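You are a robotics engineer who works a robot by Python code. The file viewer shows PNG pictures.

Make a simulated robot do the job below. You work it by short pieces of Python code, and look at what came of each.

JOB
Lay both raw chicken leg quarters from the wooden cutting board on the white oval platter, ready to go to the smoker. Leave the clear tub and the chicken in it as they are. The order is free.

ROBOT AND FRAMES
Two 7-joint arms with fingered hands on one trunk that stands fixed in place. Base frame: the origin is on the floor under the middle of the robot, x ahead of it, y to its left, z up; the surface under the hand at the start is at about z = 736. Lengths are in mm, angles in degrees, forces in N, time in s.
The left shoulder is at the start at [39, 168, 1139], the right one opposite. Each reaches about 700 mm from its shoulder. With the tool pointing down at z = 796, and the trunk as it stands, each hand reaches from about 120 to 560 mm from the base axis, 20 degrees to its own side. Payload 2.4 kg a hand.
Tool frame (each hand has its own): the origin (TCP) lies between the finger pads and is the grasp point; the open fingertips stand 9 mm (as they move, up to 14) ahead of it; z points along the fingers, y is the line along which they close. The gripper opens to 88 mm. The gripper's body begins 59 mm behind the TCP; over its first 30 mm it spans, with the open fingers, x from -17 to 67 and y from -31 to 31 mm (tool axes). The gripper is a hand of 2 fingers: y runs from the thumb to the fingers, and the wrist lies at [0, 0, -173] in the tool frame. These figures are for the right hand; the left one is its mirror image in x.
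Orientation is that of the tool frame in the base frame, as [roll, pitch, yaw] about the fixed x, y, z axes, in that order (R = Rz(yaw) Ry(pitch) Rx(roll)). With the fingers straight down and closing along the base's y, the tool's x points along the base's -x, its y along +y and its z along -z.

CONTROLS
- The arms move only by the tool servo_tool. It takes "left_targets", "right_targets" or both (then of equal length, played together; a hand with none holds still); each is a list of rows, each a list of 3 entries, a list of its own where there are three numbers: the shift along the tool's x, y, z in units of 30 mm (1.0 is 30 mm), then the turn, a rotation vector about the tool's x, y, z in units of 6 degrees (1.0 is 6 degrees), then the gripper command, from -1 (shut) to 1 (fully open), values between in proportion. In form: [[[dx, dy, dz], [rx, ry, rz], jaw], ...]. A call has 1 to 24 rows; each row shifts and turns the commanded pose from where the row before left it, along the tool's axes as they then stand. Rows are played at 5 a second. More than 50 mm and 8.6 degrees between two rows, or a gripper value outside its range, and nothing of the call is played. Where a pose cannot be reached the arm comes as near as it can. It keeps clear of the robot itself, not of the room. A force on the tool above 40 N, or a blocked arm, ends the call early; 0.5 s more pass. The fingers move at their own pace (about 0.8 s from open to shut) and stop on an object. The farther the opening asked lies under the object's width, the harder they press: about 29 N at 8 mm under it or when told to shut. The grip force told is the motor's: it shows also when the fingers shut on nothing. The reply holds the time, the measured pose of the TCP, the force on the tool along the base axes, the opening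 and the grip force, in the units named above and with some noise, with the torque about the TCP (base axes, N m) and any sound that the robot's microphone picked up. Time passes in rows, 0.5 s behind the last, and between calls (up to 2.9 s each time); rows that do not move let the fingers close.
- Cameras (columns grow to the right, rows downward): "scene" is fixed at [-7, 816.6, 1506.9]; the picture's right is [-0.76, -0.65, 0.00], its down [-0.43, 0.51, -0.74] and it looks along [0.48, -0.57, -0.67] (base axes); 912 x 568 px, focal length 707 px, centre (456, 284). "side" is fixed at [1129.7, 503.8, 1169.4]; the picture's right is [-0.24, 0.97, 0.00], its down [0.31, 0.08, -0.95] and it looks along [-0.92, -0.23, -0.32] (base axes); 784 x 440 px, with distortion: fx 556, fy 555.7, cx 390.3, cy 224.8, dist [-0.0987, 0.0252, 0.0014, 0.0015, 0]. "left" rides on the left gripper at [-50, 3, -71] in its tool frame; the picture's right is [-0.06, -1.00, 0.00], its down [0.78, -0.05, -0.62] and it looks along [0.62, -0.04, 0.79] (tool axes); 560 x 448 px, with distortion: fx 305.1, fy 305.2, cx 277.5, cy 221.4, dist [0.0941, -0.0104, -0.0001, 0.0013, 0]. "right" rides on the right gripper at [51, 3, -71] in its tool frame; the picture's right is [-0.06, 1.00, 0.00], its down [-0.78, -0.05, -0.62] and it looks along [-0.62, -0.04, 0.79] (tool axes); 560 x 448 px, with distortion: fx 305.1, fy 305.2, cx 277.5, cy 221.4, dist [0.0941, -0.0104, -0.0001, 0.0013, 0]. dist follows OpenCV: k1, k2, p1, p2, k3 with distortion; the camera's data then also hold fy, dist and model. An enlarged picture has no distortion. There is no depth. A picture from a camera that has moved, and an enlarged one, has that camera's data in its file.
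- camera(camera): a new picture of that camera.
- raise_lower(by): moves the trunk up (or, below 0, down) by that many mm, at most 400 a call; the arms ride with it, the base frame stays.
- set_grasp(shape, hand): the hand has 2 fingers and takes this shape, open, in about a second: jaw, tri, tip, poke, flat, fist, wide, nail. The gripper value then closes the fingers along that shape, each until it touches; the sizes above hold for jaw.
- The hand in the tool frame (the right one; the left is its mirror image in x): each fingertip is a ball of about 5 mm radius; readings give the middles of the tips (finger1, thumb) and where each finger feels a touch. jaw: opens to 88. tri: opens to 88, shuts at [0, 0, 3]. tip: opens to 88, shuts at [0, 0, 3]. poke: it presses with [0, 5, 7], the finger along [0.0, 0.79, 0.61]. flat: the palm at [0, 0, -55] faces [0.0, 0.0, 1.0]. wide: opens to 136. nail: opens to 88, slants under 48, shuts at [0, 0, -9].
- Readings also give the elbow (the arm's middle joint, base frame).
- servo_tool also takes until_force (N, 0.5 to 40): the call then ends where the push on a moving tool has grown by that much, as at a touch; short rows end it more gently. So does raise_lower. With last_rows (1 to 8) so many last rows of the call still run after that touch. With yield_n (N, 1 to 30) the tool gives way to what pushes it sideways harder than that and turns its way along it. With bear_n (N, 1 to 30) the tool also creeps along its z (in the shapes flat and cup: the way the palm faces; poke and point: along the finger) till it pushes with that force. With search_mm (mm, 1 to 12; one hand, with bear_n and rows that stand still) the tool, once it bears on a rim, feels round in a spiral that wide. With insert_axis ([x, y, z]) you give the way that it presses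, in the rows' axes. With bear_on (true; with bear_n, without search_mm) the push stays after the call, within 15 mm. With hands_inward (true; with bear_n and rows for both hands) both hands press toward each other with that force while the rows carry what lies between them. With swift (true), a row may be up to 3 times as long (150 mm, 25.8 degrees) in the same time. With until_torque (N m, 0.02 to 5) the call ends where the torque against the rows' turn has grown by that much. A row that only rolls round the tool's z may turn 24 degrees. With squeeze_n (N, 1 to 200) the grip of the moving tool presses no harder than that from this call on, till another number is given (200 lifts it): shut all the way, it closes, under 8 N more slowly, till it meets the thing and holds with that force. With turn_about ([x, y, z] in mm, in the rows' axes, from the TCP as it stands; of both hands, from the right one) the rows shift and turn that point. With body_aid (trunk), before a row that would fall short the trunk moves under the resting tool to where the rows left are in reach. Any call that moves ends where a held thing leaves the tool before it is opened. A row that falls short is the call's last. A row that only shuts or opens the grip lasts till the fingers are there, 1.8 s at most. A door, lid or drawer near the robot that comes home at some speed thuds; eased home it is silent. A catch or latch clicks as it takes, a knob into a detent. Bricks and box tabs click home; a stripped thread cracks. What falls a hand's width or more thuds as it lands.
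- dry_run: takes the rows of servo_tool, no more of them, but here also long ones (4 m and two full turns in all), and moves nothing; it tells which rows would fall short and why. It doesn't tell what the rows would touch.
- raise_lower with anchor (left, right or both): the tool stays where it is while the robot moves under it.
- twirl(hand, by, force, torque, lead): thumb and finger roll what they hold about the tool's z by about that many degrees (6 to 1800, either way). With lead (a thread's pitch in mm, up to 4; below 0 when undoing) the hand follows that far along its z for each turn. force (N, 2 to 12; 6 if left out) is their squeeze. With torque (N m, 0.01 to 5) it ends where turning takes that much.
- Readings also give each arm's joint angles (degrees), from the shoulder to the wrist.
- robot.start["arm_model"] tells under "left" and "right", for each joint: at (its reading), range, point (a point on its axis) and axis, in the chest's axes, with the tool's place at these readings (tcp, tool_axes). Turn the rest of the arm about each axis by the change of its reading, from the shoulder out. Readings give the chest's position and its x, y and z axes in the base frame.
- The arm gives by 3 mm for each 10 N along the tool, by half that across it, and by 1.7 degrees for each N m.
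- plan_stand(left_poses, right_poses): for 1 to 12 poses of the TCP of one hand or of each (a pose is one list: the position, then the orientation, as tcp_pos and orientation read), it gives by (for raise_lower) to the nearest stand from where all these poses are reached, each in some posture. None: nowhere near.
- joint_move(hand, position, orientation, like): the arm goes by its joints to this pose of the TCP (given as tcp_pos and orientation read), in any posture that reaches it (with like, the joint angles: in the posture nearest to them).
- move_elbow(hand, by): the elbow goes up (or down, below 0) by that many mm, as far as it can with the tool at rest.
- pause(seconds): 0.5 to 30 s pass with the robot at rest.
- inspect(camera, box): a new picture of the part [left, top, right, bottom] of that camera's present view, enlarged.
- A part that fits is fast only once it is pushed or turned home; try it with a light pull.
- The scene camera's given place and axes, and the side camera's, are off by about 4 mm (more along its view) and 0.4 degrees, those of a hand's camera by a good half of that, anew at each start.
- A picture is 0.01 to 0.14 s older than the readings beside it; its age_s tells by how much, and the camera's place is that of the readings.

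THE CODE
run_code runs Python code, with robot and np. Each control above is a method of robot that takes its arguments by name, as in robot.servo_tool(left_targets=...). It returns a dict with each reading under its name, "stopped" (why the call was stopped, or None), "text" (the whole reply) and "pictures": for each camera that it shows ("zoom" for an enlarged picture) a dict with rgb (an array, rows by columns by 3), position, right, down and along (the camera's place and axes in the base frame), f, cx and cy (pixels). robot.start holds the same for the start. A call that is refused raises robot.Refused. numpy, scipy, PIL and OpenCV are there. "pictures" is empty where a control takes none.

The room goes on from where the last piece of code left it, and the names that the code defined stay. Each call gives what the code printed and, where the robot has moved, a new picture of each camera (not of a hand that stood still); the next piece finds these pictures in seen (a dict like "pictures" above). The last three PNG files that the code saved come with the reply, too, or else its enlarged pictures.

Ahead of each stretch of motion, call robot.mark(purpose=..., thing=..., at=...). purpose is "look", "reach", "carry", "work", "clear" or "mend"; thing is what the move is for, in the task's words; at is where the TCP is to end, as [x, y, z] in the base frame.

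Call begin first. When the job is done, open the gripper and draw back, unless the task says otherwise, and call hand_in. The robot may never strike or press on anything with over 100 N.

Request:
begin()

```text
The code runs in /workdir/runs/start0.
time_s: 0.0
left_tcp_pos: [260.0, 391.3, 1063.8]
left_orientation: [179.9, -0.1, -180.0]
left_force: [0.1, 0.3, -0.2]
left_ft_torque: [0.0, 0.0, -0.03]
left_finger_gap: 87.8
left_grasp_force: 0.1
left_shape: jaw
left_fingertips: [[-0.2, 48.5, 3.1], [-0.3, -50.2, 2.8]]
left_joint angles: [-45.8, 82.3, 76.4, 115.1, 96.7, -115.5, 109.5]
left_elbow: [36.6, 437.3, 1129.4]
right_tcp_pos: [356.6, 33.3, 1122.0]
right_orientation: [-179.9, -0.1, 180.0]
right_force: [-0.4, 0.7, 1.3]
right_ft_torque: [-0.01, 0.01, -0.01]
right_finger_gap: 88.1
right_grasp_force: 0.0
right_shape: jaw
right_fingertips: [[-0.4, 48.9, 3.9], [-0.5, -48.5, 3.5]]
right_joint angles: [102.1, 9.7, -65.7, 91.1, 98.8, -115.2, -5.1]
right_elbow: [304.7, -188.0, 1187.6]
trunk travel left (down, up): [-369.0, 481.0]
chest position: [23.2, 2.2, 1139.0]
chest axes: [[0.9968, -0.0002, -0.0799], [0.0, 1.0, -0.0018], [0.0799, 0.0018, 0.9968]]
at 0 s; pictures: scene, right, left, side
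```

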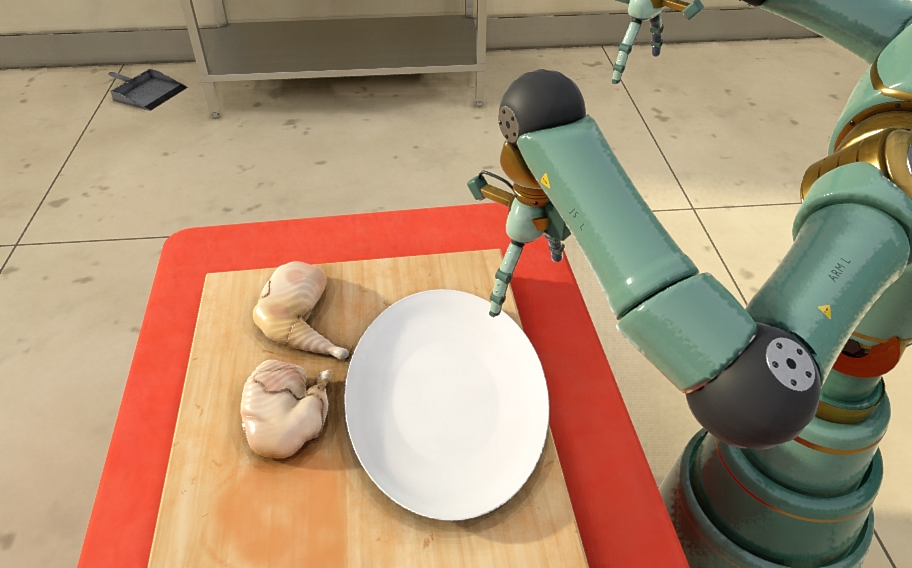

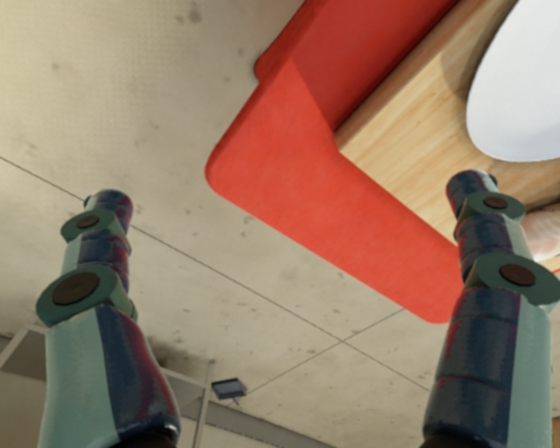

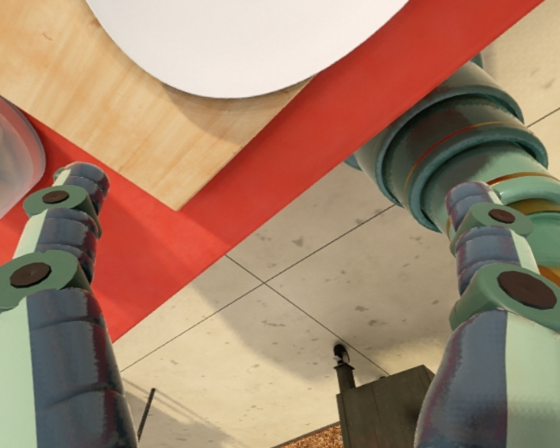

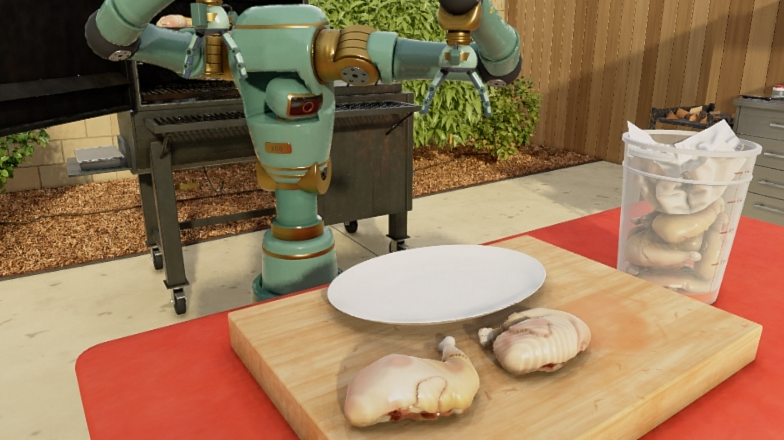

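```python
import numpy as np, cv2
from PIL import Image
print(robot.start.keys())
for k,p in robot.start['pictures'].items():
    print(k,{a:b for a,b in p.items() if a!='rgb'})
print(robot.start['arm_model'])
z1=robot.inspect(camera='scene',box=[220,240,380,480])
z2=robot.inspect(camera='side',box=[320,280,620,440])
for z in (z1,z2):
    print({a:b for a,b in z['pictures']['zoom'].items() if a!='rgb'}, z['pictures']['zoom']['rgb'].shape)
```

```text
dict_keys(['stopped', 'text', 'time_s', 'left_tcp_pos', 'left_orientation', 'left_force', 'left_ft_torque', 'left_finger_gap', 'left_grasp_force', 'left_shape', 'left_fingertips', 'left_joint angles', 'left_elbow', 'right_tcp_pos', 'right_orientation', 'right_force', 'right_ft_torque', 'right_finger_gap', 'right_grasp_force', 'right_shape', 'right_fingertips', 'right_joint angles', 'right_elbow', 'trunk travel left (down, up)', 'chest position', 'chest axes', 'pictures', 'arm_model'])
scene {'position': array([  -7. ,  816.6, 1506.9]), 'right': array([-0.7641, -0.6451,  0.    ]), 'down': array([-0.4326,  0.5124, -0.7419]), 'along': array([ 0.4786, -0.5669, -0.6705]), 'f': 707.2, 'cx': 456.0, 'cy': 284.0, 'age_s': 0.052}
right {'position': array([ 304.8,   37.1, 1195.3]), 'right': array([ 0.0609,  0.9982, -0.0024]), 'down': array([ 0.7845, -0.0464,  0.6184]), 'along': array([ 0.6171, -0.0395, -0.7859]), 'f': 305.1, 'cx': 277.5, 'cy': 221.4, 'fy': 305.2, 'dist': array([ 0.0941, -0.0104, -0.0001,  0.0013,  0.    ]), 'model': 'radial', 'age_s': 0.046}
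left {'position': array([ 309.4,  396.1, 1135.7]), 'right': array([ 6.200e-02, -9.981e-01,  2.000e-04]), 'down': array([-0.7832, -0.0486,  0.6199]), 'along': array([-0.6186, -0.0386, -0.7847]), 'f': 305.1, 'cx': 277.5, 'cy': 221.4, 'fy': 305.2, 'dist': array([ 0.0941, -0.0104, -0.0001,  0.0013,  0.    ]), 'model': 'radial', 'age_s': 0.028}
side {'position': array([1129.7,  503.8, 1169.4]), 'right': array([-0.2416,  0.9704,  0.    ]), 'down': array([ 0.3103,  0.0773, -0.9475]), 'along': array([-0.9194, -0.2289, -0.3198]), 'f': 556.0, 'cx': 390.3, 'cy': 224.8, 'fy': 555.7, 'dist': array([-0.0987,  0.0252,  0.0014,  0.0015,  0.    ]), 'model': 'radial', 'age_s': 0.03}
{'left': {'at': [-45.79, 82.32, 76.42, 115.06, 96.72, -115.48, 109.52], 'range': [[-66.0, 170.0], [-23.0, 147.0], [-147.0, 147.0], [2.0, 144.0], [-164.0, 164.0], [-115.0, 115.0], [-172.0, 172.0]], 'point': [[16.7, 101.7, 0.4], [16.7, 165.8, 0.5], [8.9, 246.2, -6.9], [14.2, 437.4, -10.4], [86.7, 439.3, 32.9], [224.7, 387.9, 117.3], [229.2, 388.1, 62.5]], 'axis': [[0.0001, -1.0, -0.0018], [0.6994, 0.0014, -0.7147], [0.0956, -0.9912, 0.0917], [0.5135, -0.0298, -0.8576], [-0.813, 0.3028, -0.4974], [-0.3328, -0.9425, -0.03], [-0.0817, -0.0029, 0.9967]], 'slides': [False, False, False, False, False, False, False], 'tcp': [238.8, 388.4, -55.2], 'tool_axes': [[-0.9967, -0.0001, -0.0817], [-0.0003, 1.0, 0.0029], [0.0817, 0.0029, -0.9967]]}, 'right': {'at': [102.14, 9.73, -65.68, 91.05, 98.8, -115.21, -5.09], 'range': [[-66.0, 170.0], [-23.0, 147.0], [-147.0, 147.0], [2.0, 144.0], [-164.0, 164.0], [-115.0, 115.0], [-172.0, 172.0]], 'point': [[16.7, -105.7, 0.0], [16.7, -169.8, -0.1], [94.8, -183.6, 16.9], [278.8, -191.0, 68.6], [308.9, -123.3, 109.2], [316.5, 29.6, 182.7], [321.0, 29.7, 127.8]], 'axis': [[0.0001, -1.0,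 -0.0018], [0.2131, 0.0018, -0.977], [0.963, -0.1693, 0.2097], [-0.2622, -0.4076, 0.8747], [0.0449, 0.9003, 0.4329], [0.9927, -0.0886, 0.0814], [0.0819, 0.002, -0.9966]], 'slides': [False, False, False, False, False, False, False], 'tcp': [330.7, 29.9, 10.1], 'tool_axes': [[-0.9966, -0.0001, -0.0819], [-0.0003, 1.0, 0.002], [0.0819, 0.002, -0.9966]]}}
{'position': array([  -7. ,  816.6, 1506.9]), 'right': array([-0.7641, -0.6451,  0.    ]), 'down': array([-0.4326,  0.5124, -0.7419]), 'along': array([ 0.4786, -0.5669, -0.6705]), 'f': 1673.8, 'cx': 825.2, 'cy': 104.1, 'age_s': 0.052} (568, 912, 3)
{'position': array([1129.7,  503.8, 1169.4]), 'right': array([-0.2416,  0.9704,  0.    ]), 'down': array([ 0.3103,  0.0773, -0.9475]), 'along': array([-0.9194, -0.2289, -0.3198]), 'f': 1417.1, 'cx': 182.2, 'cy': -131.0, 'age_s': 0.03} (443, 784, 3)
at 0 s; pictures: 002_zoom.png, 003_zoom.png
```

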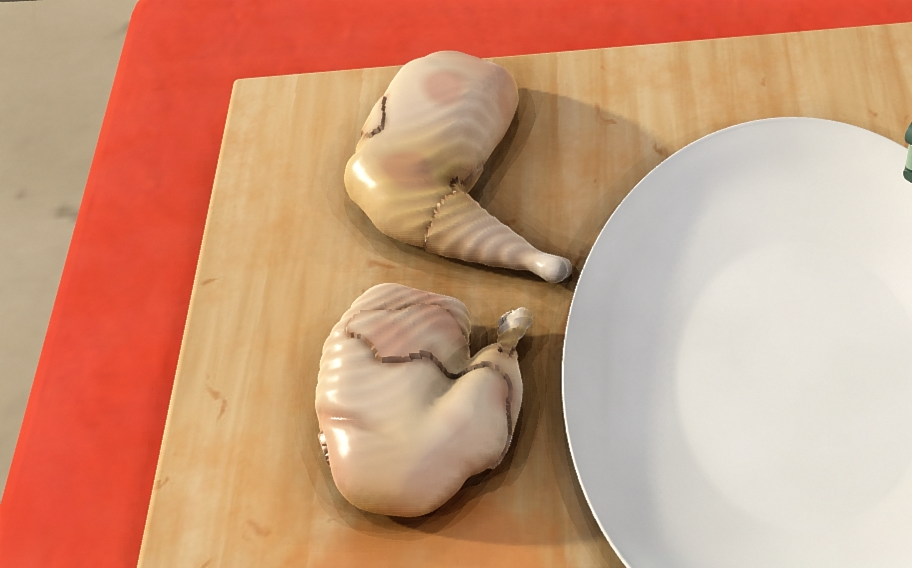

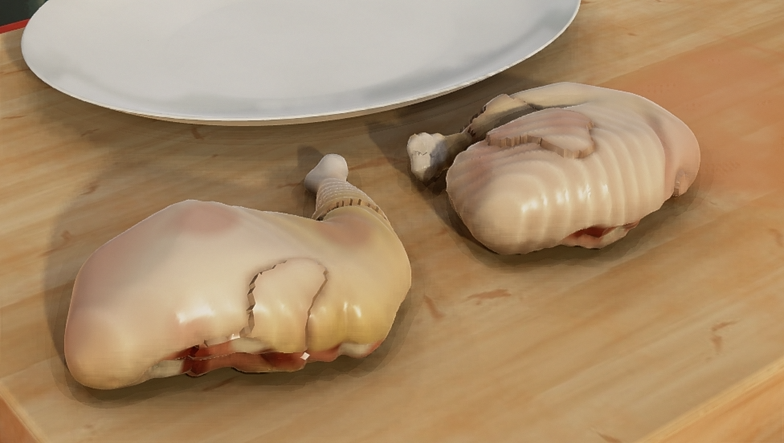

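```python
from scipy.spatial.transform import Rotation as Rot
from scipy.optimize import least_squares
S=robot.start['pictures']
def ray(c,u,v):
    x=(u-c['cx'])/c['f']; y=(v-c['cy'])/c.get('fy',c['f'])
    if 'dist' in c and c['dist'] is not None:
        K=np.array([[c['f'],0,c['cx']],[0,c.get('fy',c['f']),c['cy']],[0,0,1.]])
        x,y=cv2.undistortPoints(np.array([[[u,v]]],float),K,np.array(c['dist'],float))[0,0]
    d=x*np.array(c['right'])+y*np.array(c['down'])+np.array(c['along'])
    return np.array(c['position'],float),d/np.linalg.norm(d)
def onz(c,u,v,z):
    o,d=ray(c,u,v); return o+d*(z-o[2])/d[2]
def proj(c,P):
    P=np.atleast_2d(np.array(P,float))-c['position']
    x=P@c['right']/(P@c['along']); y=P@c['down']/(P@c['along'])
    if 'dist' in c and c['dist'] is not None:
        k1,k2,p1,p2,k3=c['dist']; r2=x*x+y*y; q=1+k1*r2+k2*r2**2+k3*r2**3
        x,y=x*q+2*p1*x*y+p2*(r2+2*x*x), y*q+p1*(r2+2*y*y)+2*p2*x*y
    return np.stack([x*c['f']+c['cx'],y*c.get('fy',c['f'])+c['cy']],-1)
def tri(*obs):
    A=np.zeros((3,3));b=np.zeros(3);rs=[]
    for c,u,v in obs:
        o,d=ray(c,u,v);M=np.eye(3)-np.outer(d,d);A+=M;b+=M@o;rs.append((o,M))
    p=np.linalg.solve(A,b)
    return p.round(1),[round(float(np.linalg.norm(M@(p-o))),1) for o,M in rs]
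Z1=z1['pictures']['zoom'];Z2=z2['pictures']['zoom']
print('board corner near right',tri((S['scene'],503,249),(S['side'],229,314),(S['right'],336,151)))
print('board corner left',tri((S['side'],527,236),(S['left'],177,211)))
print('knuckle A',tri((Z1,554,268),(Z2,329,171)))
print('knuckle B',tri((Z1,515,322),(Z2,425,151)))
print('A top red',tri((Z1,445,86),(Z2,202,216)))
print('A flap',tri((Z1,385,98),(Z2,256,275)))
print('B flap',tri((Z1,382,360),(Z2,580,158)))
def topview(c,z,x0=150,x1=800,y0=50,y1=750,s=1.3):
    xs=np.arange(x1,x0,-1/s);ys=np.arange(y1,y0,-1/s)
    X,Y=np.meshgrid(xs,ys,indexing='ij')
    uv=proj(c,np.stack([X.ravel(),Y.ravel(),np.full(X.size,z)],1)).reshape(*X.shape,2).astype(np.float32)
    im=cv2.remap(np.ascontiguousarray(c['rgb']),uv[...,0],uv[...,1],cv2.INTER_CUBIC)
    for x in range(int(np.ceil(x0/50)*50),x1,50):
        r=int((x1-x)*s);cv2.line(im,(0,r),(im.shape[1],r),(0,120,255),1);cv2.putText(im,str(x),(2,r-2),0,0.4,(0,0,255),1)
    for y in range(int(np.ceil(y0/50)*50),y1,50):
        r=int((y1-y)*s);cv2.line(im,(r,0),(r,im.shape[0]),(0,120,255),1);cv2.putText(im,str(y),(r+2,12),0,0.4,(0,0,255),1)
    return im
Image.fromarray(topview(S['scene'],800)).save('t1.png')
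Image.fromarray(topview(S['side'],800)).save('t2.png')
```

```text
board corner near right (array([497.5, 105.9, 795.6]), [1.7, 1.5, 0.9])
board corner left (array([ 49.5, 518.2, 793.4]), [0.7, 0.7])
knuckle A (array([520.6, 427.2, 807.1]), [1.1, 1.1])
knuckle B (array([502.3, 471.8, 814.2]), [1.0, 1.0])
A top red (array([643.6, 392.8, 851.5]), [2.1, 2.1])
A flap (array([668.4, 419.5, 845.2]), [1.4, 1.4])
B flap (array([522.2, 542.9, 832. ]), [0.1, 0.1])
at 0 s; pictures: t1.png, t2.png
```

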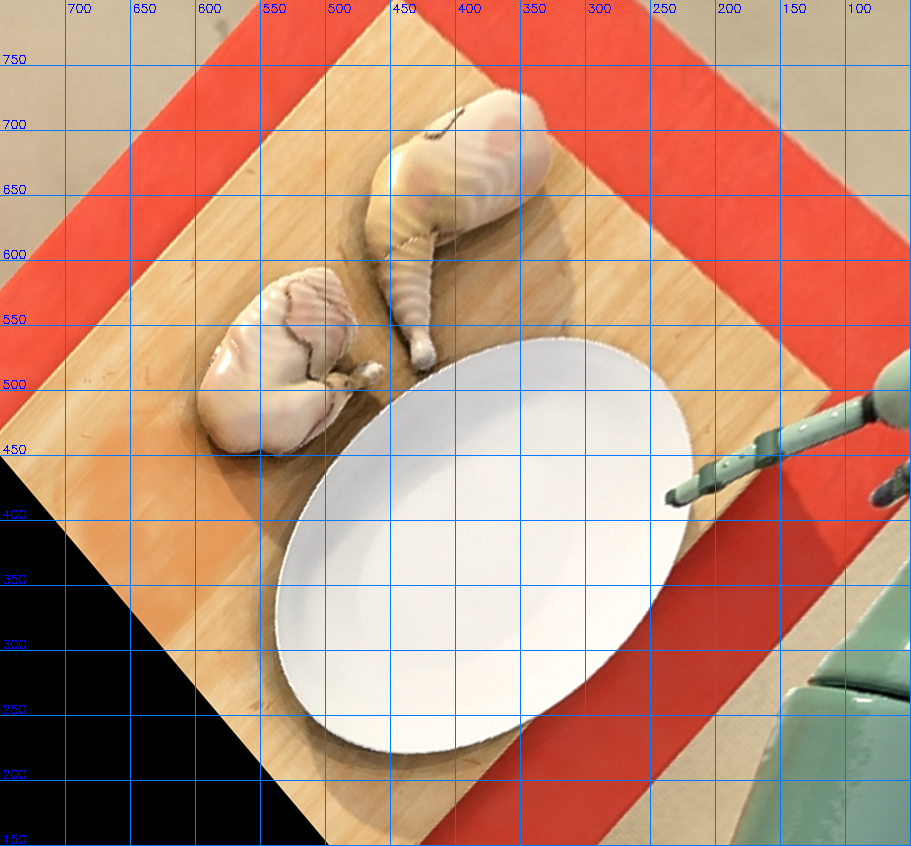

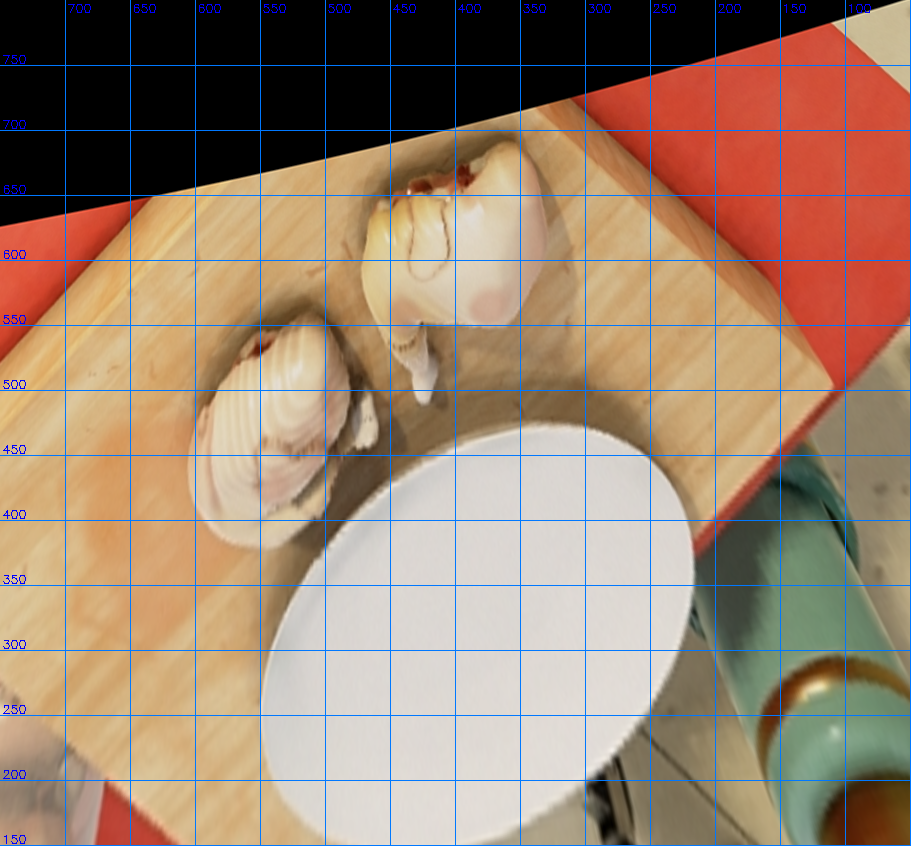

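```python
def edgepts(c,box,thr):
    im=c['rgb'].astype(int)
    sat=im.max(2)-im.min(2)
    m=((sat<thr)&(im.min(2)>120)).astype(np.uint8)
    mm=np.zeros_like(m);mm[box[1]:box[3],box[0]:box[2]]=m[box[1]:box[3],box[0]:box[2]]
    mm=cv2.morphologyEx(mm,cv2.MORPH_OPEN,np.ones((5,5),np.uint8))
    cs,_=cv2.findContours(mm,cv2.RETR_EXTERNAL,cv2.CHAIN_APPROX_NONE)
    return max(cs,key=cv2.contourArea)[:,0,:]
e1=edgepts(S['scene'],[340,285,555,525],30); e2=edgepts(S['side'],[322,243,550,328],30)
def res(p):
    cx,cy,a,b,th,h=p;out=[]
    for c,e in ((S['scene'],e1[::5]),(S['side'],e2[::5])):
        P=np.array([onz(c,u,v,h) for u,v in e])[:,:2]-[cx,cy]
        x=P@[np.cos(th),np.sin(th)];y=P@[-np.sin(th),np.cos(th)]
        out+=list((np.sqrt((x/a)**2+(y/b)**2)-1)*150)
    return out
r=least_squares(res,[360,400,180,130,-0.8,825],loss='soft_l1');print(r.x,np.degrees(r.x[4]),np.median(np.abs(r.fun)))
plate=r.x
zA1=robot.inspect(camera='scene',box=[230,250,370,370])['pictures']['zoom']
zB1=robot.inspect(camera='scene',box=[220,345,360,470])['pictures']['zoom']
zA2=robot.inspect(camera='side',box=[330,325,495,435])['pictures']['zoom']
zB2=robot.inspect(camera='side',box=[465,295,605,385])['pictures']['zoom']
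Image.fromarray(np.vstack([zA1['rgb'],zB1['rgb']])).save('a.png')
Image.fromarray(np.vstack([zA2['rgb'],zB2['rgb']])).save('b.png')
print(zA1['rgb'].shape,zB1['rgb'].shape,zA2['rgb'].shape,zB2['rgb'].shape)
```

```text
[ 3.65328176e+02  3.94780529e+02  1.77692495e+02  1.23998565e+02
 -7.90711657e-01  8.27240953e+02] -45.304440770294235 0.9240742719931722
(568, 912, 3) (568, 912, 3) (443, 784, 3) (443, 784, 3)
at 0 s; pictures: a.png, b.png
```

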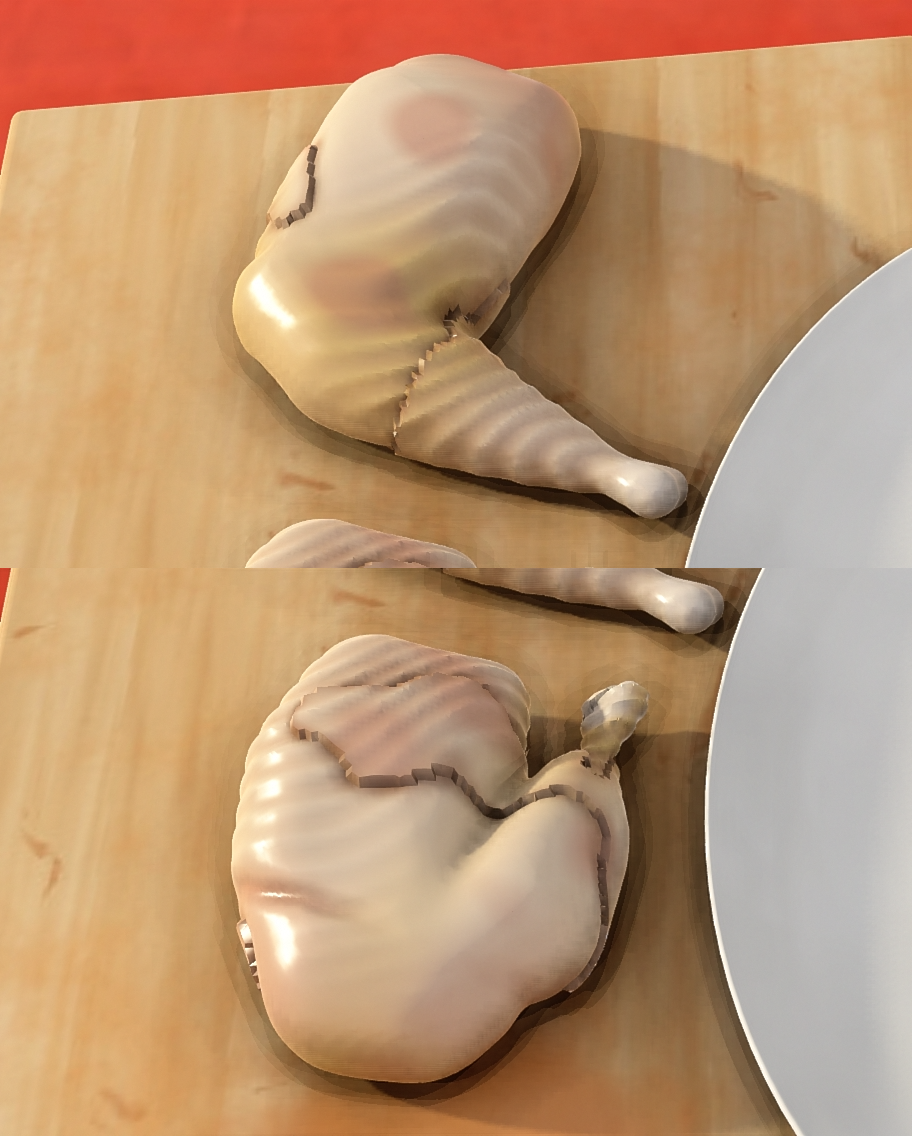

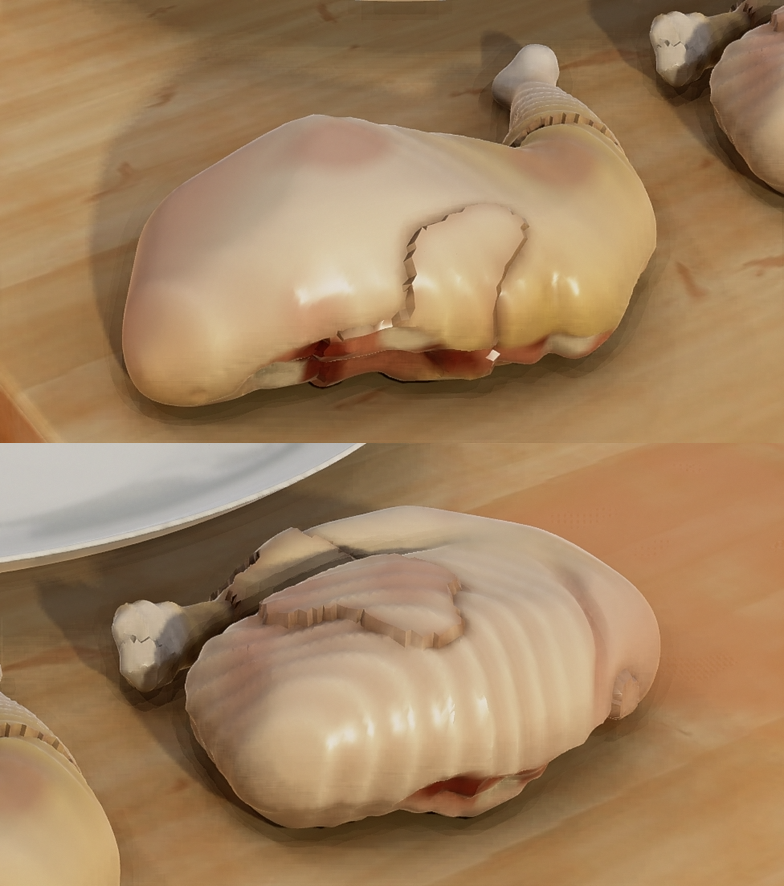

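```python
from matplotlib.path import Path
```

```text
Traceback (most recent call last):
  File "code4", line 2, in <module>
    from matplotlib.path import Path
ModuleNotFoundError: No module named 'matplotlib'
at 0 s; pictures: none, as the robot has not moved
```

```python
sA1=[(440,54),(480,60),(515,72),(555,90),(575,115),(581,150),(572,190),(545,235),(515,275),(505,305),(480,338),(520,375),(570,412),(615,450),(640,461),(675,467),(687,488),(678,508),(650,518),(630,510),(605,494),(540,490),(470,473),(395,452),(350,438),(310,415),(270,375),(242,345),(233,310),(240,278),(255,258),(268,215),(290,170),(315,135),(335,100),(360,76),(395,66),(415,57)]
sB1=[(u,v-568) for u,v in [(370,635),(400,638),(450,652),(500,663),(522,685),(530,720),(527,775),(555,757),(582,748),(583,705),(605,688),(635,681),(648,705),(635,735),(615,760),(625,800),(629,850),(615,900),(603,950),(580,990),(530,1010),(505,1040),(470,1068),(420,1082),(360,1078),(310,1062),(275,1035),(258,990),(238,925),(232,860),(237,800),(250,745),(275,710),(305,675),(335,645)]]
sA2=[(315,115),(360,118),(420,132),(470,138),(505,143),(512,110),(493,92),(500,72),(525,46),(548,45),(558,65),(558,87),(590,110),(615,138),(640,175),(655,215),(654,250),(638,285),(618,325),(605,348),(575,359),(545,358),(500,368),(490,378),(420,382),(375,376),(320,386),(250,392),(200,406),(160,402),(135,385),(123,345),(127,290),(138,240),(160,203),(215,170),(260,140),(290,122)]
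sB2=[(u,v-443) for u,v in [(410,506),(460,510),(520,519),(570,542),(620,574),(650,602),(660,635),(655,675),(635,708),(605,722),(585,745),(548,765),(520,795),(465,817),(400,813),(350,822),(300,828),(265,820),(230,795),(200,745),(186,705),(188,670),(165,684),(140,692),(120,675),(112,625),(120,605),(150,600),(185,607),(215,595),(250,558),(290,528),(310,528),(360,514)]]
def hull(views,xr,yr,s=1.5):
    xs=np.arange(*xr,s);ys=np.arange(*yr,s);zs=np.arange(796,870,s)
    G=np.stack(np.meshgrid(xs,ys,zs,indexing='ij'),-1).reshape(-1,3);ok=np.ones(len(G),bool)
    for c,p in views:
        m=np.zeros(c['rgb'].shape[:2],np.uint8);cv2.fillPoly(m,[np.array(p,np.int32)],1)
        uv=proj(c,G).round().astype(int);i=(uv[:,0]>=0)&(uv[:,0]<m.shape[1])&(uv[:,1]>=0)&(uv[:,1]<m.shape[0])
        o=np.zeros(len(G),bool);o[i]=m[uv[i,1],uv[i,0]]>0;ok&=o
    return G[ok]
HA=hull([(zA1,sA1),(zA2,sA2)],(480,760),(300,500));HB=hull([(zB1,sB1),(zB2,sB2)],(400,640),(430,640))
for H in (HA,HB): print(H.mean(0),H.min(0),H.max(0),len(H)*1.5**3/1000)
def hmap(Hs,x0=400,x1=740,y0=300,y1=640,s=2.6):
    im=np.zeros((int((x1-x0)*s),int((y1-y0)*s)),np.uint8)
    for H in Hs:
        H=H[np.argsort(H[:,2])]
        for p in H:
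            r=int((x1-p[0])*s);c=int((y1-p[1])*s);im[r-2:r+3,c-2:c+3]=min(255,20+(p[2]-795)*3.6)
    im=cv2.applyColorMap(im,cv2.COLORMAP_TURBO)[...,::-1].copy()
    for x in range(x0,x1,20):
        r=int((x1-x)*s);cv2.line(im,(0,r),(im.shape[1],r),(120,120,120),1);cv2.putText(im,str(x),(2,r-2),0,0.4,(255,255,255),1)
    for y in range(y0,y1,20):
        r=int((y1-y)*s);cv2.line(im,(r,0),(r,im.shape[0]),(120,120,120),1);cv2.putText(im,str(y),(r+2,12),0,0.4,(255,255,255),1)
    return im
Image.fromarray(hmap([HA,HB])).save('h.png')
Image.fromarray(topview(S['scene'],820,400,740,300,640,2.6)).save('t1.png')
```

```text
[634.64720324 413.26040346 823.00161693] [508.5 336.  796. ] [711.  474.  869.5] 569.82825
[504.55547709 539.75932806 823.07648211] [431.5 463.  796. ] [580.  601.  869.5] 549.59175
at 0 s; pictures: h.png, t1.png
```

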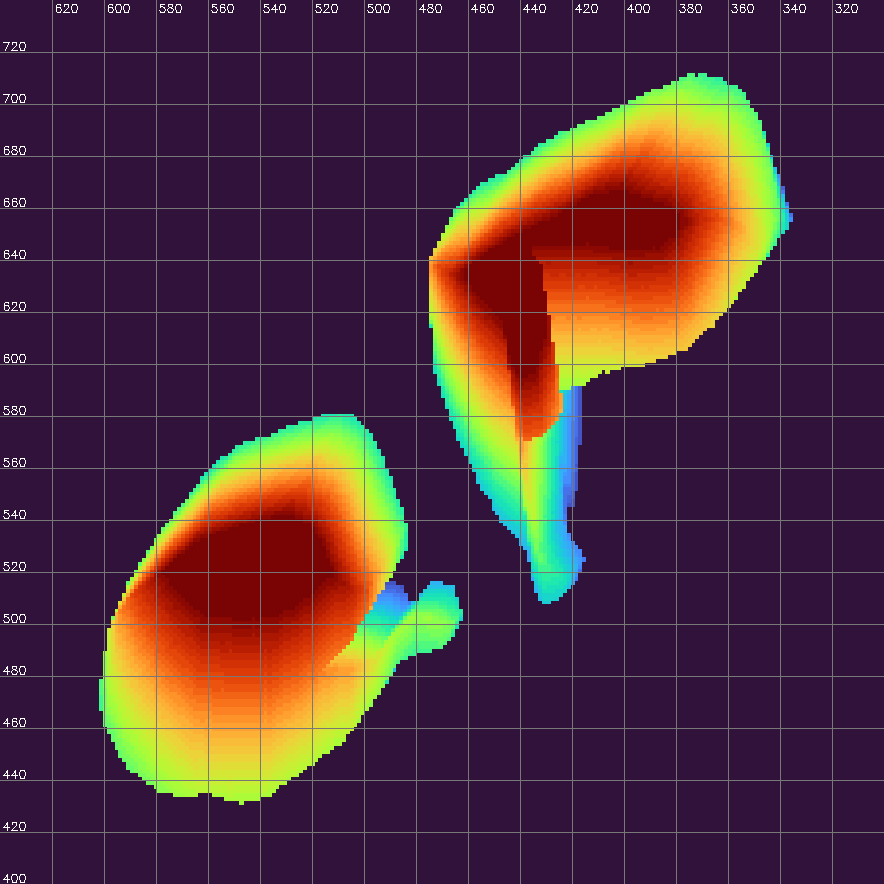

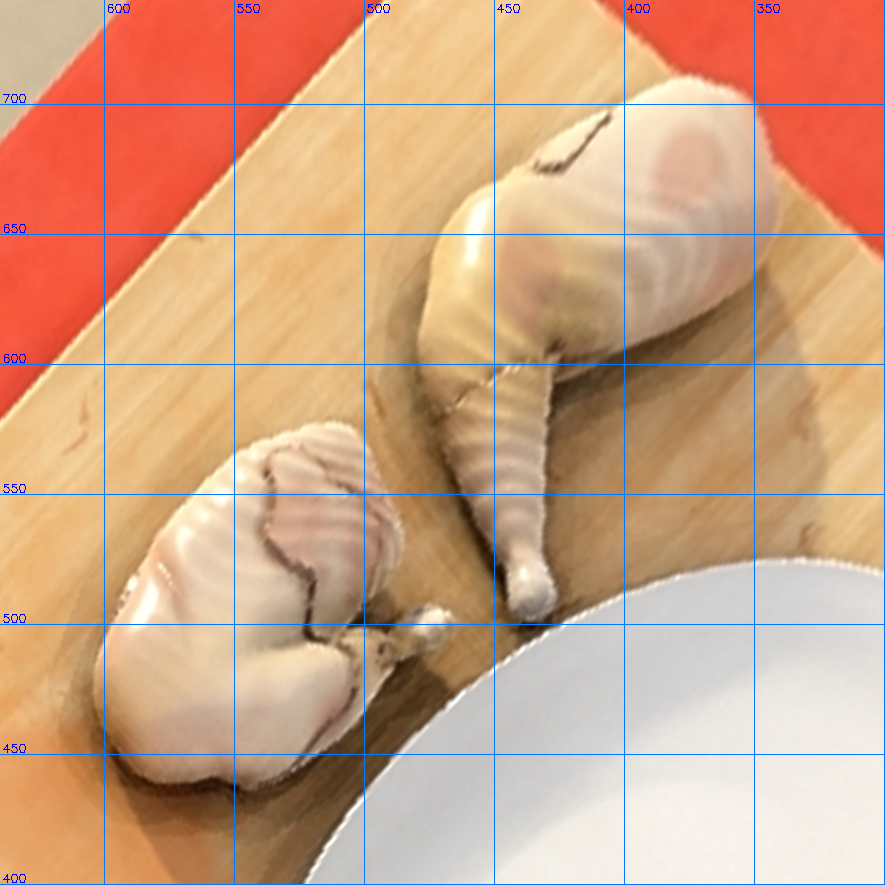

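```python
def Rdown(ang,tilt=0,tdir=0):
    # tool y along azimuth ang; fingers leaning outward by tilt toward azimuth tdir
    a=np.radians(ang);y=np.array([np.cos(a),np.sin(a),0]);z=np.array([0,0,-1.]);R=np.stack([np.cross(y,z),y,z],1)
    t=np.radians(tdir);ax=np.array([np.sin(t),-np.cos(t),0])
    return Rot.from_rotvec(ax*np.radians(tilt)).as_matrix()@R
def eul(R): return list(Rot.from_matrix(R).as_euler('xyz',degrees=True).round(2))
def pose(p,R): return [float(v) for v in list(p)+eul(R)]
print(Rdown(90).round(2),Rdown(20,20,20)[:,2])
for name,p,angs in (('A',[640,412,808],(20,200)),('B',[503,540,808],(42,222))):
    for ang in angs:
        for tilt in (0,10,20,30,40):
            try:
                r=robot.plan_stand(left_poses=[pose(p,Rdown(ang,tilt,np.degrees(np.arctan2(p[1]-168,p[0]-39))))])
                print(name,ang,tilt,r['text'][:300])
            except Exception as e: print(name,ang,tilt,'ERR',e)
```

```text
[[-1.  0.  0.]
 [ 0.  1.  0.]
 [ 0.  0. -1.]] [ 0.3213938   0.11697778 -0.93969262]
A 20 0 by: None
A 20 10 by: None
A 20 20 by: None
A 20 30 by: None
A 20 40 by: -300.0
A 200 0 by: None
A 200 10 by: None
A 200 20 by: None
A 200 30 by: None
A 200 40 by: -300.0
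B 42 0 by: None
B 42 10 by: None
B 42 20 by: None
B 42 30 by: -200.0
B 42 40 by: -300.0
B 222 0 by: None
B 222 10 by: None
B 222 20 by: None
B 222 30 by: -200.0
B 222 40 by: -300.0
at 0 s; pictures: scene, side
```

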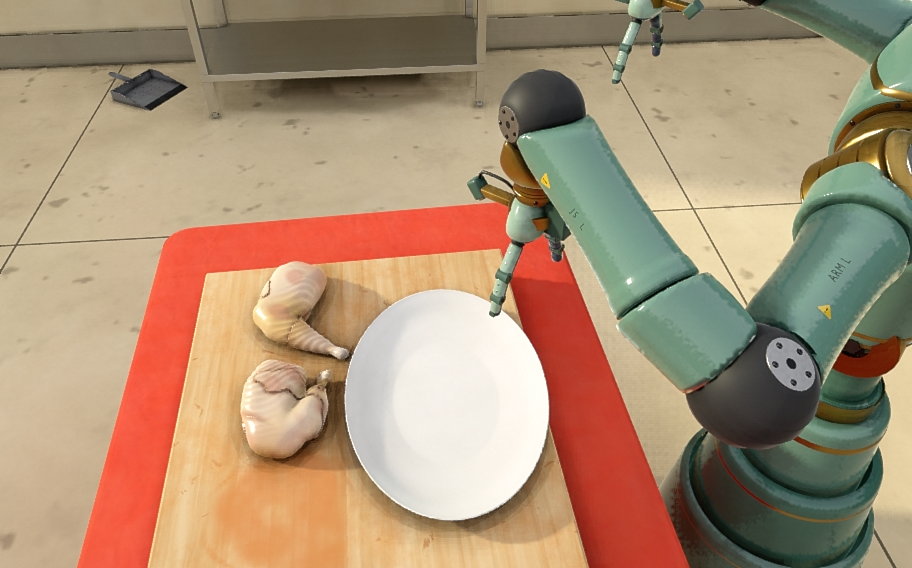

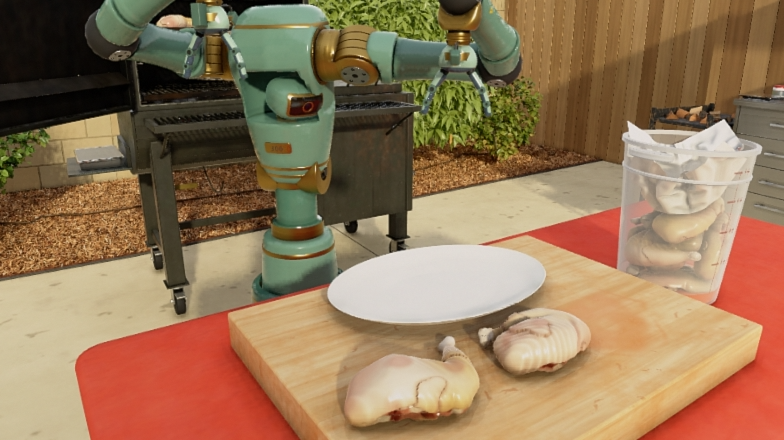

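```python
import time
def ps(poses):
    r=robot.plan_stand(left_poses=poses); return r.get('by',r['text'])
t0=time.time()
r=robot.plan_stand(left_poses=[pose([400,350,850],Rdown(90))]);print({k:v for k,v in r.items() if k!='pictures'},time.time()-t0)
for az in (22,):
  for z in (808,):
    for tilt in (0,30):
        out=[]
        for d in range(440,580,10):
            dd=d+173*np.sin(np.radians(tilt))
            p=[39+dd*np.cos(np.radians(az)),168+dd*np.sin(np.radians(az)),z]
            out.append((d,ps([pose(p,Rdown(az+90,tilt,az))])))
        print(az,z,tilt,out)
print(time.time()-t0)
```

```text
{'stopped': None, 'text': 'by: 0.0', 'by': 0.0} 0.299572229385376
22 808 0 [(440, -200.0), (450, -200.0), (460, -200.0), (470, -200.0), (480, -200.0), (490, -200.0), (500, -200.0), (510, -200.0), (520, -200.0), (530, None), (540, None), (550, None), (560, None), (570, None)]
22 808 30 [(440, -200.0), (450, -200.0), (460, -200.0), (470, -200.0), (480, -300.0), (490, -300.0), (500, -300.0), (510, -300.0), (520, -300.0), (530, -300.0), (540, None), (550, None), (560, None), (570, None)]
4.591451406478882
at 0 s; pictures: scene, side
```

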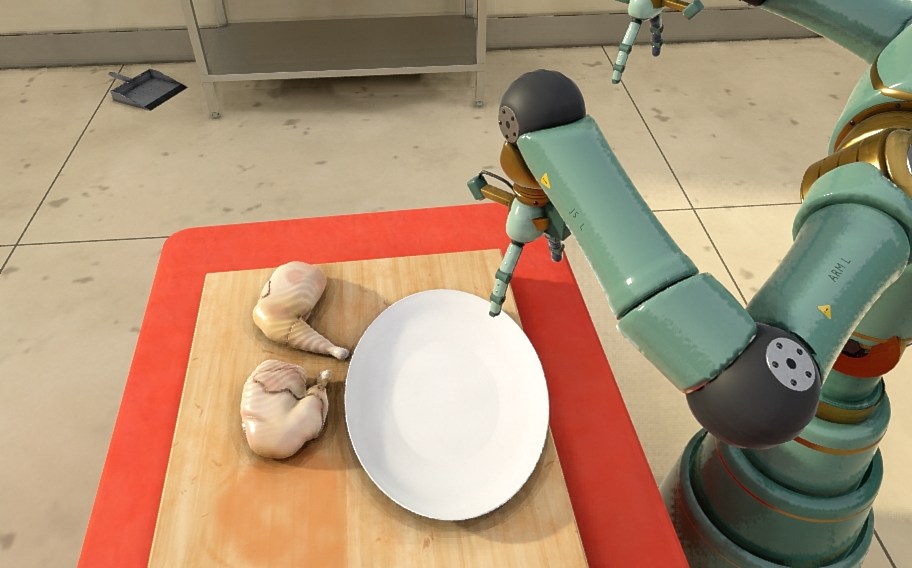

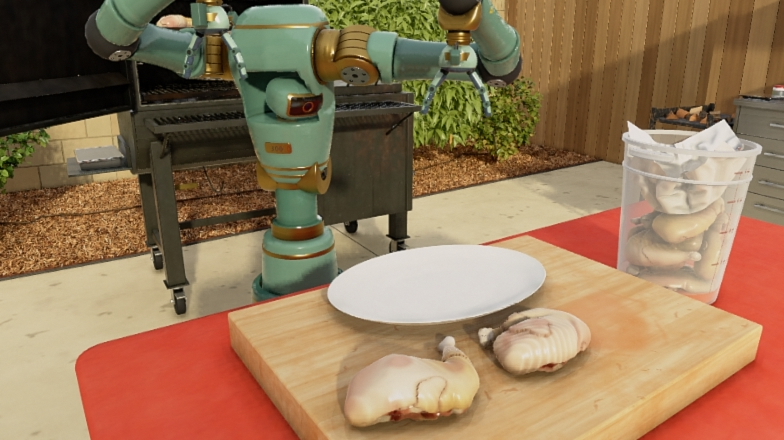

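```python
def RofE(e): return Rot.from_euler('xyz',e,degrees=True).as_matrix()
def row(p0,R0,p1,R1,g):
    return [[float(v) for v in R0.T@(np.array(p1)-np.array(p0))/30],[float(v) for v in Rot.from_matrix(R0.T@R1).as_rotvec(degrees=True)/6],float(g)]
P0=np.array(robot.start['left_tcp_pos']);R0=RofE(robot.start['left_orientation'])
for name,p,R in (('B down',[503,540,808],Rdown(42)),('B 20',[503,540,808],Rdown(42,20,39)),('B 30',[503,540,808],Rdown(42,30,39)),('A down',[640,412,808],Rdown(20)),('A 40',[640,412,808],Rdown(110,40,22)),('A 55',[640,412,808],Rdown(110,55,22)),('near',[447,333,808],Rdown(112))):
    r=robot.dry_run(left_targets=[row(P0,R0,p,R,1)])
    print(name,{k:v for k,v in r.items() if k!='pictures'},'\n')
```

```text
B down {'stopped': None, 'text': 'left hand would fall short: row 1 (row 1: joint 1 at its end (1 is at the shoulder); short by 136.0 mm and 17.0 degrees; no clear posture reaches the last pose from here; with body_aid the robot looks for a place from which the rows are in reach)\nleft fingertips at the last pose, as now bent (base frame): [[538.0, 572.0, 806.0], [464.0, 506.0, 806.0]]', 'left hand would fall short': 'row 1 (row 1: joint 1 at its end (1 is at the shoulder); short by 136.0 mm and 17.0 degrees; no clear posture reaches the last pose from here; with body_aid the robot looks for a place from which the rows are in reach)', 'left fingertips at the last pose, as now bent (base frame)': [[538.0, 572.0, 806.0], [464.0, 506.0, 806.0]]} 

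B 20 {'stopped': None, 'text': 'left hand would fall short: row 1 (row 1: joint 1 at its end (1 is at the shoulder); short by 96.0 mm and 12.0 degrees; the last pose is in reach with the trunk moved by -150.0 mm; with body_aid the robot looks for a place from which the rows are in reach)\nleft fingertips at the last pose, as now bent (base frame): [[536.0, 571.0, 823.0], [468.0, 509.0, 789.0]]', 'left hand would fall short': 'row 1 (row 1: joint 1 at its end (1 is at the shoulder); short by 96.0 mm and 12.0 degrees; the last pose is in reach with the trunk moved by -150.0 mm; with body_aid the robot looks for a place from which the rows are in reach)', 'left fingertips at the last pose, as now bent (base frame)': [[536.0, 571.0, 823.0], [468.0, 509.0, 789.0]]} 

B 30 {'stopped': None, 'text': 'left hand would fall short: row 1 (row 1: joint 1 at its end (1 is at the shoulder); short by 82.0 mm and 12.0 degrees; the last pose is in reach with the trunk moved by -50.0 mm; with body_aid the robot looks for a place from which the rows are in reach)\nleft fingertips at the last pose, as now bent (base frame): [[534.0, 569.0, 831.0], [471.0, 511.0, 782.0]]', 'left hand would fall short': 'row 1 (row 1: joint 1 at its end (1 is at the shoulder); short by 82.0 mm and 12.0 degrees; the last pose is in reach with the trunk moved by -50.0 mm; with body_aid the robot looks for a place from which the rows are in reach)', 'left fingertips at the last pose, as now bent (base frame)': [[534.0, 569.0, 831.0], [471.0, 511.0, 782.0]]} 

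A down {'stopped': None, 'text': 'left hand would fall short: row 1 (row 1: joint 1, 2 at its end (1 is at the shoulder); short by 196.0 mm and 30.0 degrees; no clear posture reaches the last pose from here; with body_aid the robot looks for a place from which the rows are in reach)\nleft fingertips at the last pose, as now bent (base frame): [[685.0, 428.0, 807.0], [592.0, 394.0, 807.0]]', 'left hand would fall short': 'row 1 (row 1: joint 1, 2 at its end (1 is at the shoulder); short by 196.0 mm and 30.0 degrees; no clear posture reaches the last pose from here; with body_aid the robot looks for a place from which the rows are in reach)', 'left fingertips at the last pose, as now bent (base frame)': [[685.0, 428.0, 807.0], [592.0, 394.0, 807.0]]} 

A 40 {'stopped': None, 'text': 'left hand would fall short: row 1 (row 1: joint 1 at its end (1 is at the shoulder); short by 133.0 mm and 13.0 degrees; the last pose is in reach with the trunk moved by -150.0 mm; with body_aid the robot looks for a place from which the rows are in reach)\nleft fingertips at the last pose, as now bent (base frame): [[623.0, 458.0, 808.0], [658.0, 365.0, 806.0]]', 'left hand would fall short': 'row 1 (row 1: joint 1 at its end (1 is at the shoulder); short by 133.0 mm and 13.0 degrees; the last pose is in reach with the trunk moved by -150.0 mm; with body_aid the robot looks for a place from which the rows are in reach)', 'left fingertips at the last pose, as now bent (base frame)': [[623.0, 458.0, 808.0], [658.0, 365.0, 806.0]]} 

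A 55 {'stopped': None, 'text': 'left hand would fall short: row 1 (row 1: joint 1, 7 at its end (1 is at the shoulder); short by 125.0 mm and 16.0 degrees; the last pose is in reach with the trunk moved by -200.0 mm; with body_aid the robot looks for a place from which the rows are in reach)\nleft fingertips at the last pose, as now bent (base frame): [[623.0, 458.0, 809.0], [659.0, 366.0, 807.0]]', 'left hand would fall short': 'row 1 (row 1: joint 1, 7 at its end (1 is at the shoulder); short by 125.0 mm and 16.0 degrees; the last pose is in reach with the trunk moved by -200.0 mm; with body_aid the robot looks for a place from which the rows are in reach)', 'left fingertips at the last pose, as now bent (base frame)': [[623.0, 458.0, 809.0], [659.0, 366.0, 807.0]]} 

near {'stopped': None, 'text': 'left hand would fall short: row 1 (row 1: joint 1, 2 at its end (1 is at the shoulder); short by 27.0 mm and 2.0 degrees; another posture of the arm reaches the last pose; with body_aid the robot looks for a place from which the rows are in reach)\nleft fingertips at the last pose, as now bent (base frame): [[427.0, 378.0, 806.0], [464.0, 286.0, 806.0]]', 'left hand would fall short': 'row 1 (row 1: joint 1, 2 at its end (1 is at the shoulder); short by 27.0 mm and 2.0 degrees; another posture of the arm reaches the last pose; with body_aid the robot looks for a place from which the rows are in reach)', 'left fingertips at the last pose, as now bent (base frame)': [[427.0, 378.0, 806.0], [464.0, 286.0, 806.0]]}
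at 0 s; pictures: scene, side
```

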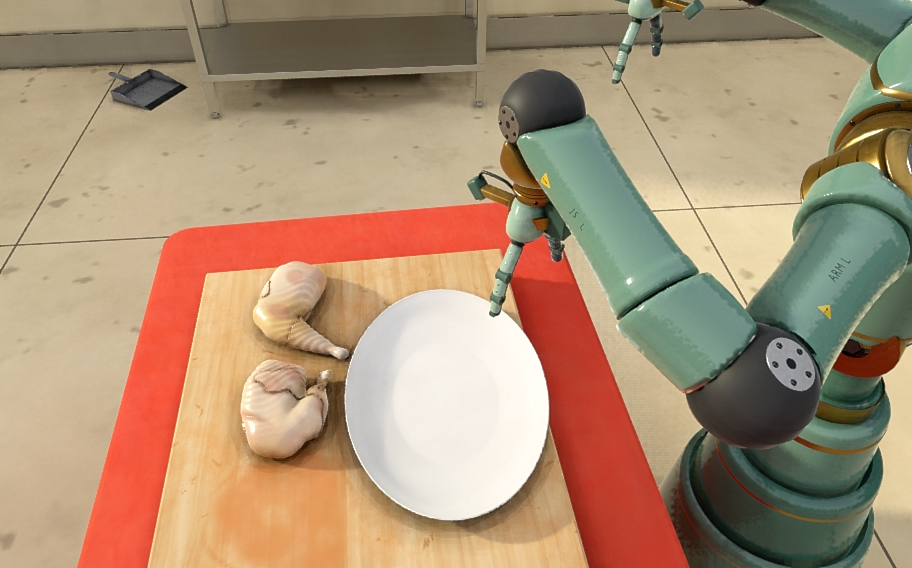

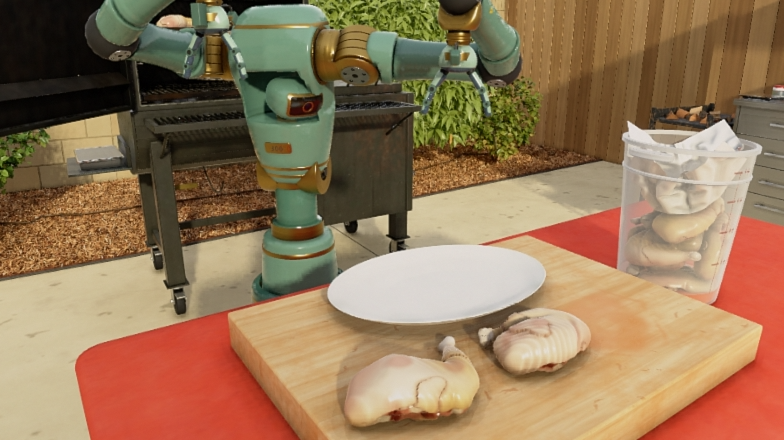

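```python
import re
def probe(p,R):
    r=robot.dry_run(left_targets=[row(P0,R0,p,R,1)]);t=r['text']
    if 'would fall short' not in t or 'another posture' in t: return 0
    m=re.search(r'trunk moved by (-?[\d.]+)',t)
    return float(m.group(1)) if m else None
t0=time.time()
for az in (22,39):
  for wz in (1050,990,950,900,850,780):
    lo,hi=500,640;best=None
    for i in range(5):
        d=(lo+hi)/2;tilt=45
        R=Rdown(az+90,tilt,az)
        w=np.array([39+d*np.cos(np.radians(az)),168+d*np.sin(np.radians(az)),wz])
        b=probe(w+173*R[:,2],R)
        if b is None: hi=d
        else: lo=d;best=b
    print(az,wz,lo,best,round(time.time()-t0))
```

```text
22 1050 543.75 -150.0 2
22 990 552.5 -200.0 4
22 950 565.625 -300.0 5
22 900 574.375 -300.0 7
22 850 583.125 -350.0 9
22 780 587.5 -350.0 11
39 1050 539.375 -150.0 13
39 990 548.125 -200.0 14
39 950 552.5 -250.0 16
39 900 565.625 -350.0 18
39 850 574.375 -350.0 20
39 780 574.375 -350.0 22
at 0 s; pictures: scene, side
```

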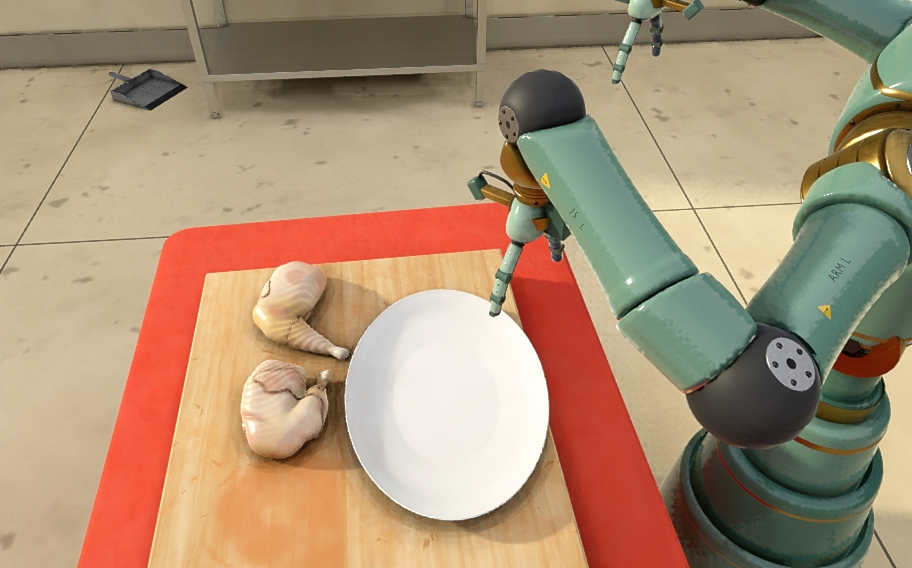

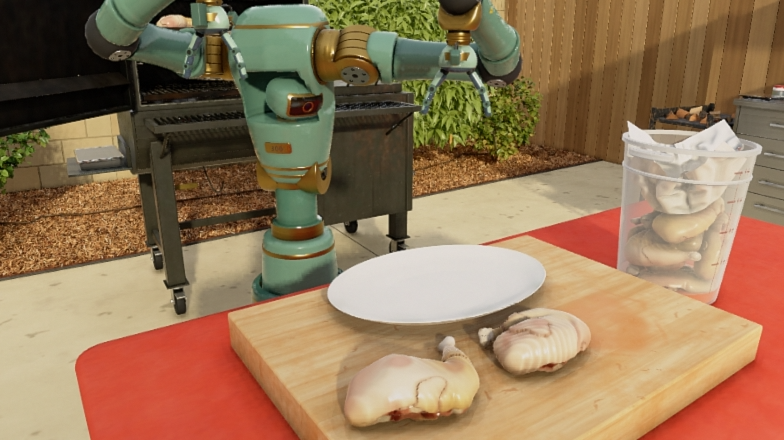

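```python
a=robot.inspect(camera='side',box=[390,0,540,130])['pictures']['zoom']
b=robot.inspect(camera='side',box=[590,100,784,320])['pictures']['zoom']
c=robot.inspect(camera='scene',box=[440,150,620,330])['pictures']['zoom']
for u,v in [(620,270),(665,300),(712,305),(680,303)]: print(onz(S['side'],u,v,736).round())
for u,v in [(45,160),(20,115),(30,190)]: print('left cam',onz(S['left'],u,v,736).round())
```

```text
[ 46. 705. 736.]
[169. 766. 736.]
[172. 844. 736.]
[176. 790. 736.]
left cam [ 82. 704. 736.]
left cam [143. 708. 736.]
left cam [ 31. 745. 736.]
at 0 s; pictures: 128_zoom.png, 129_zoom.png, 130_zoom.png
```

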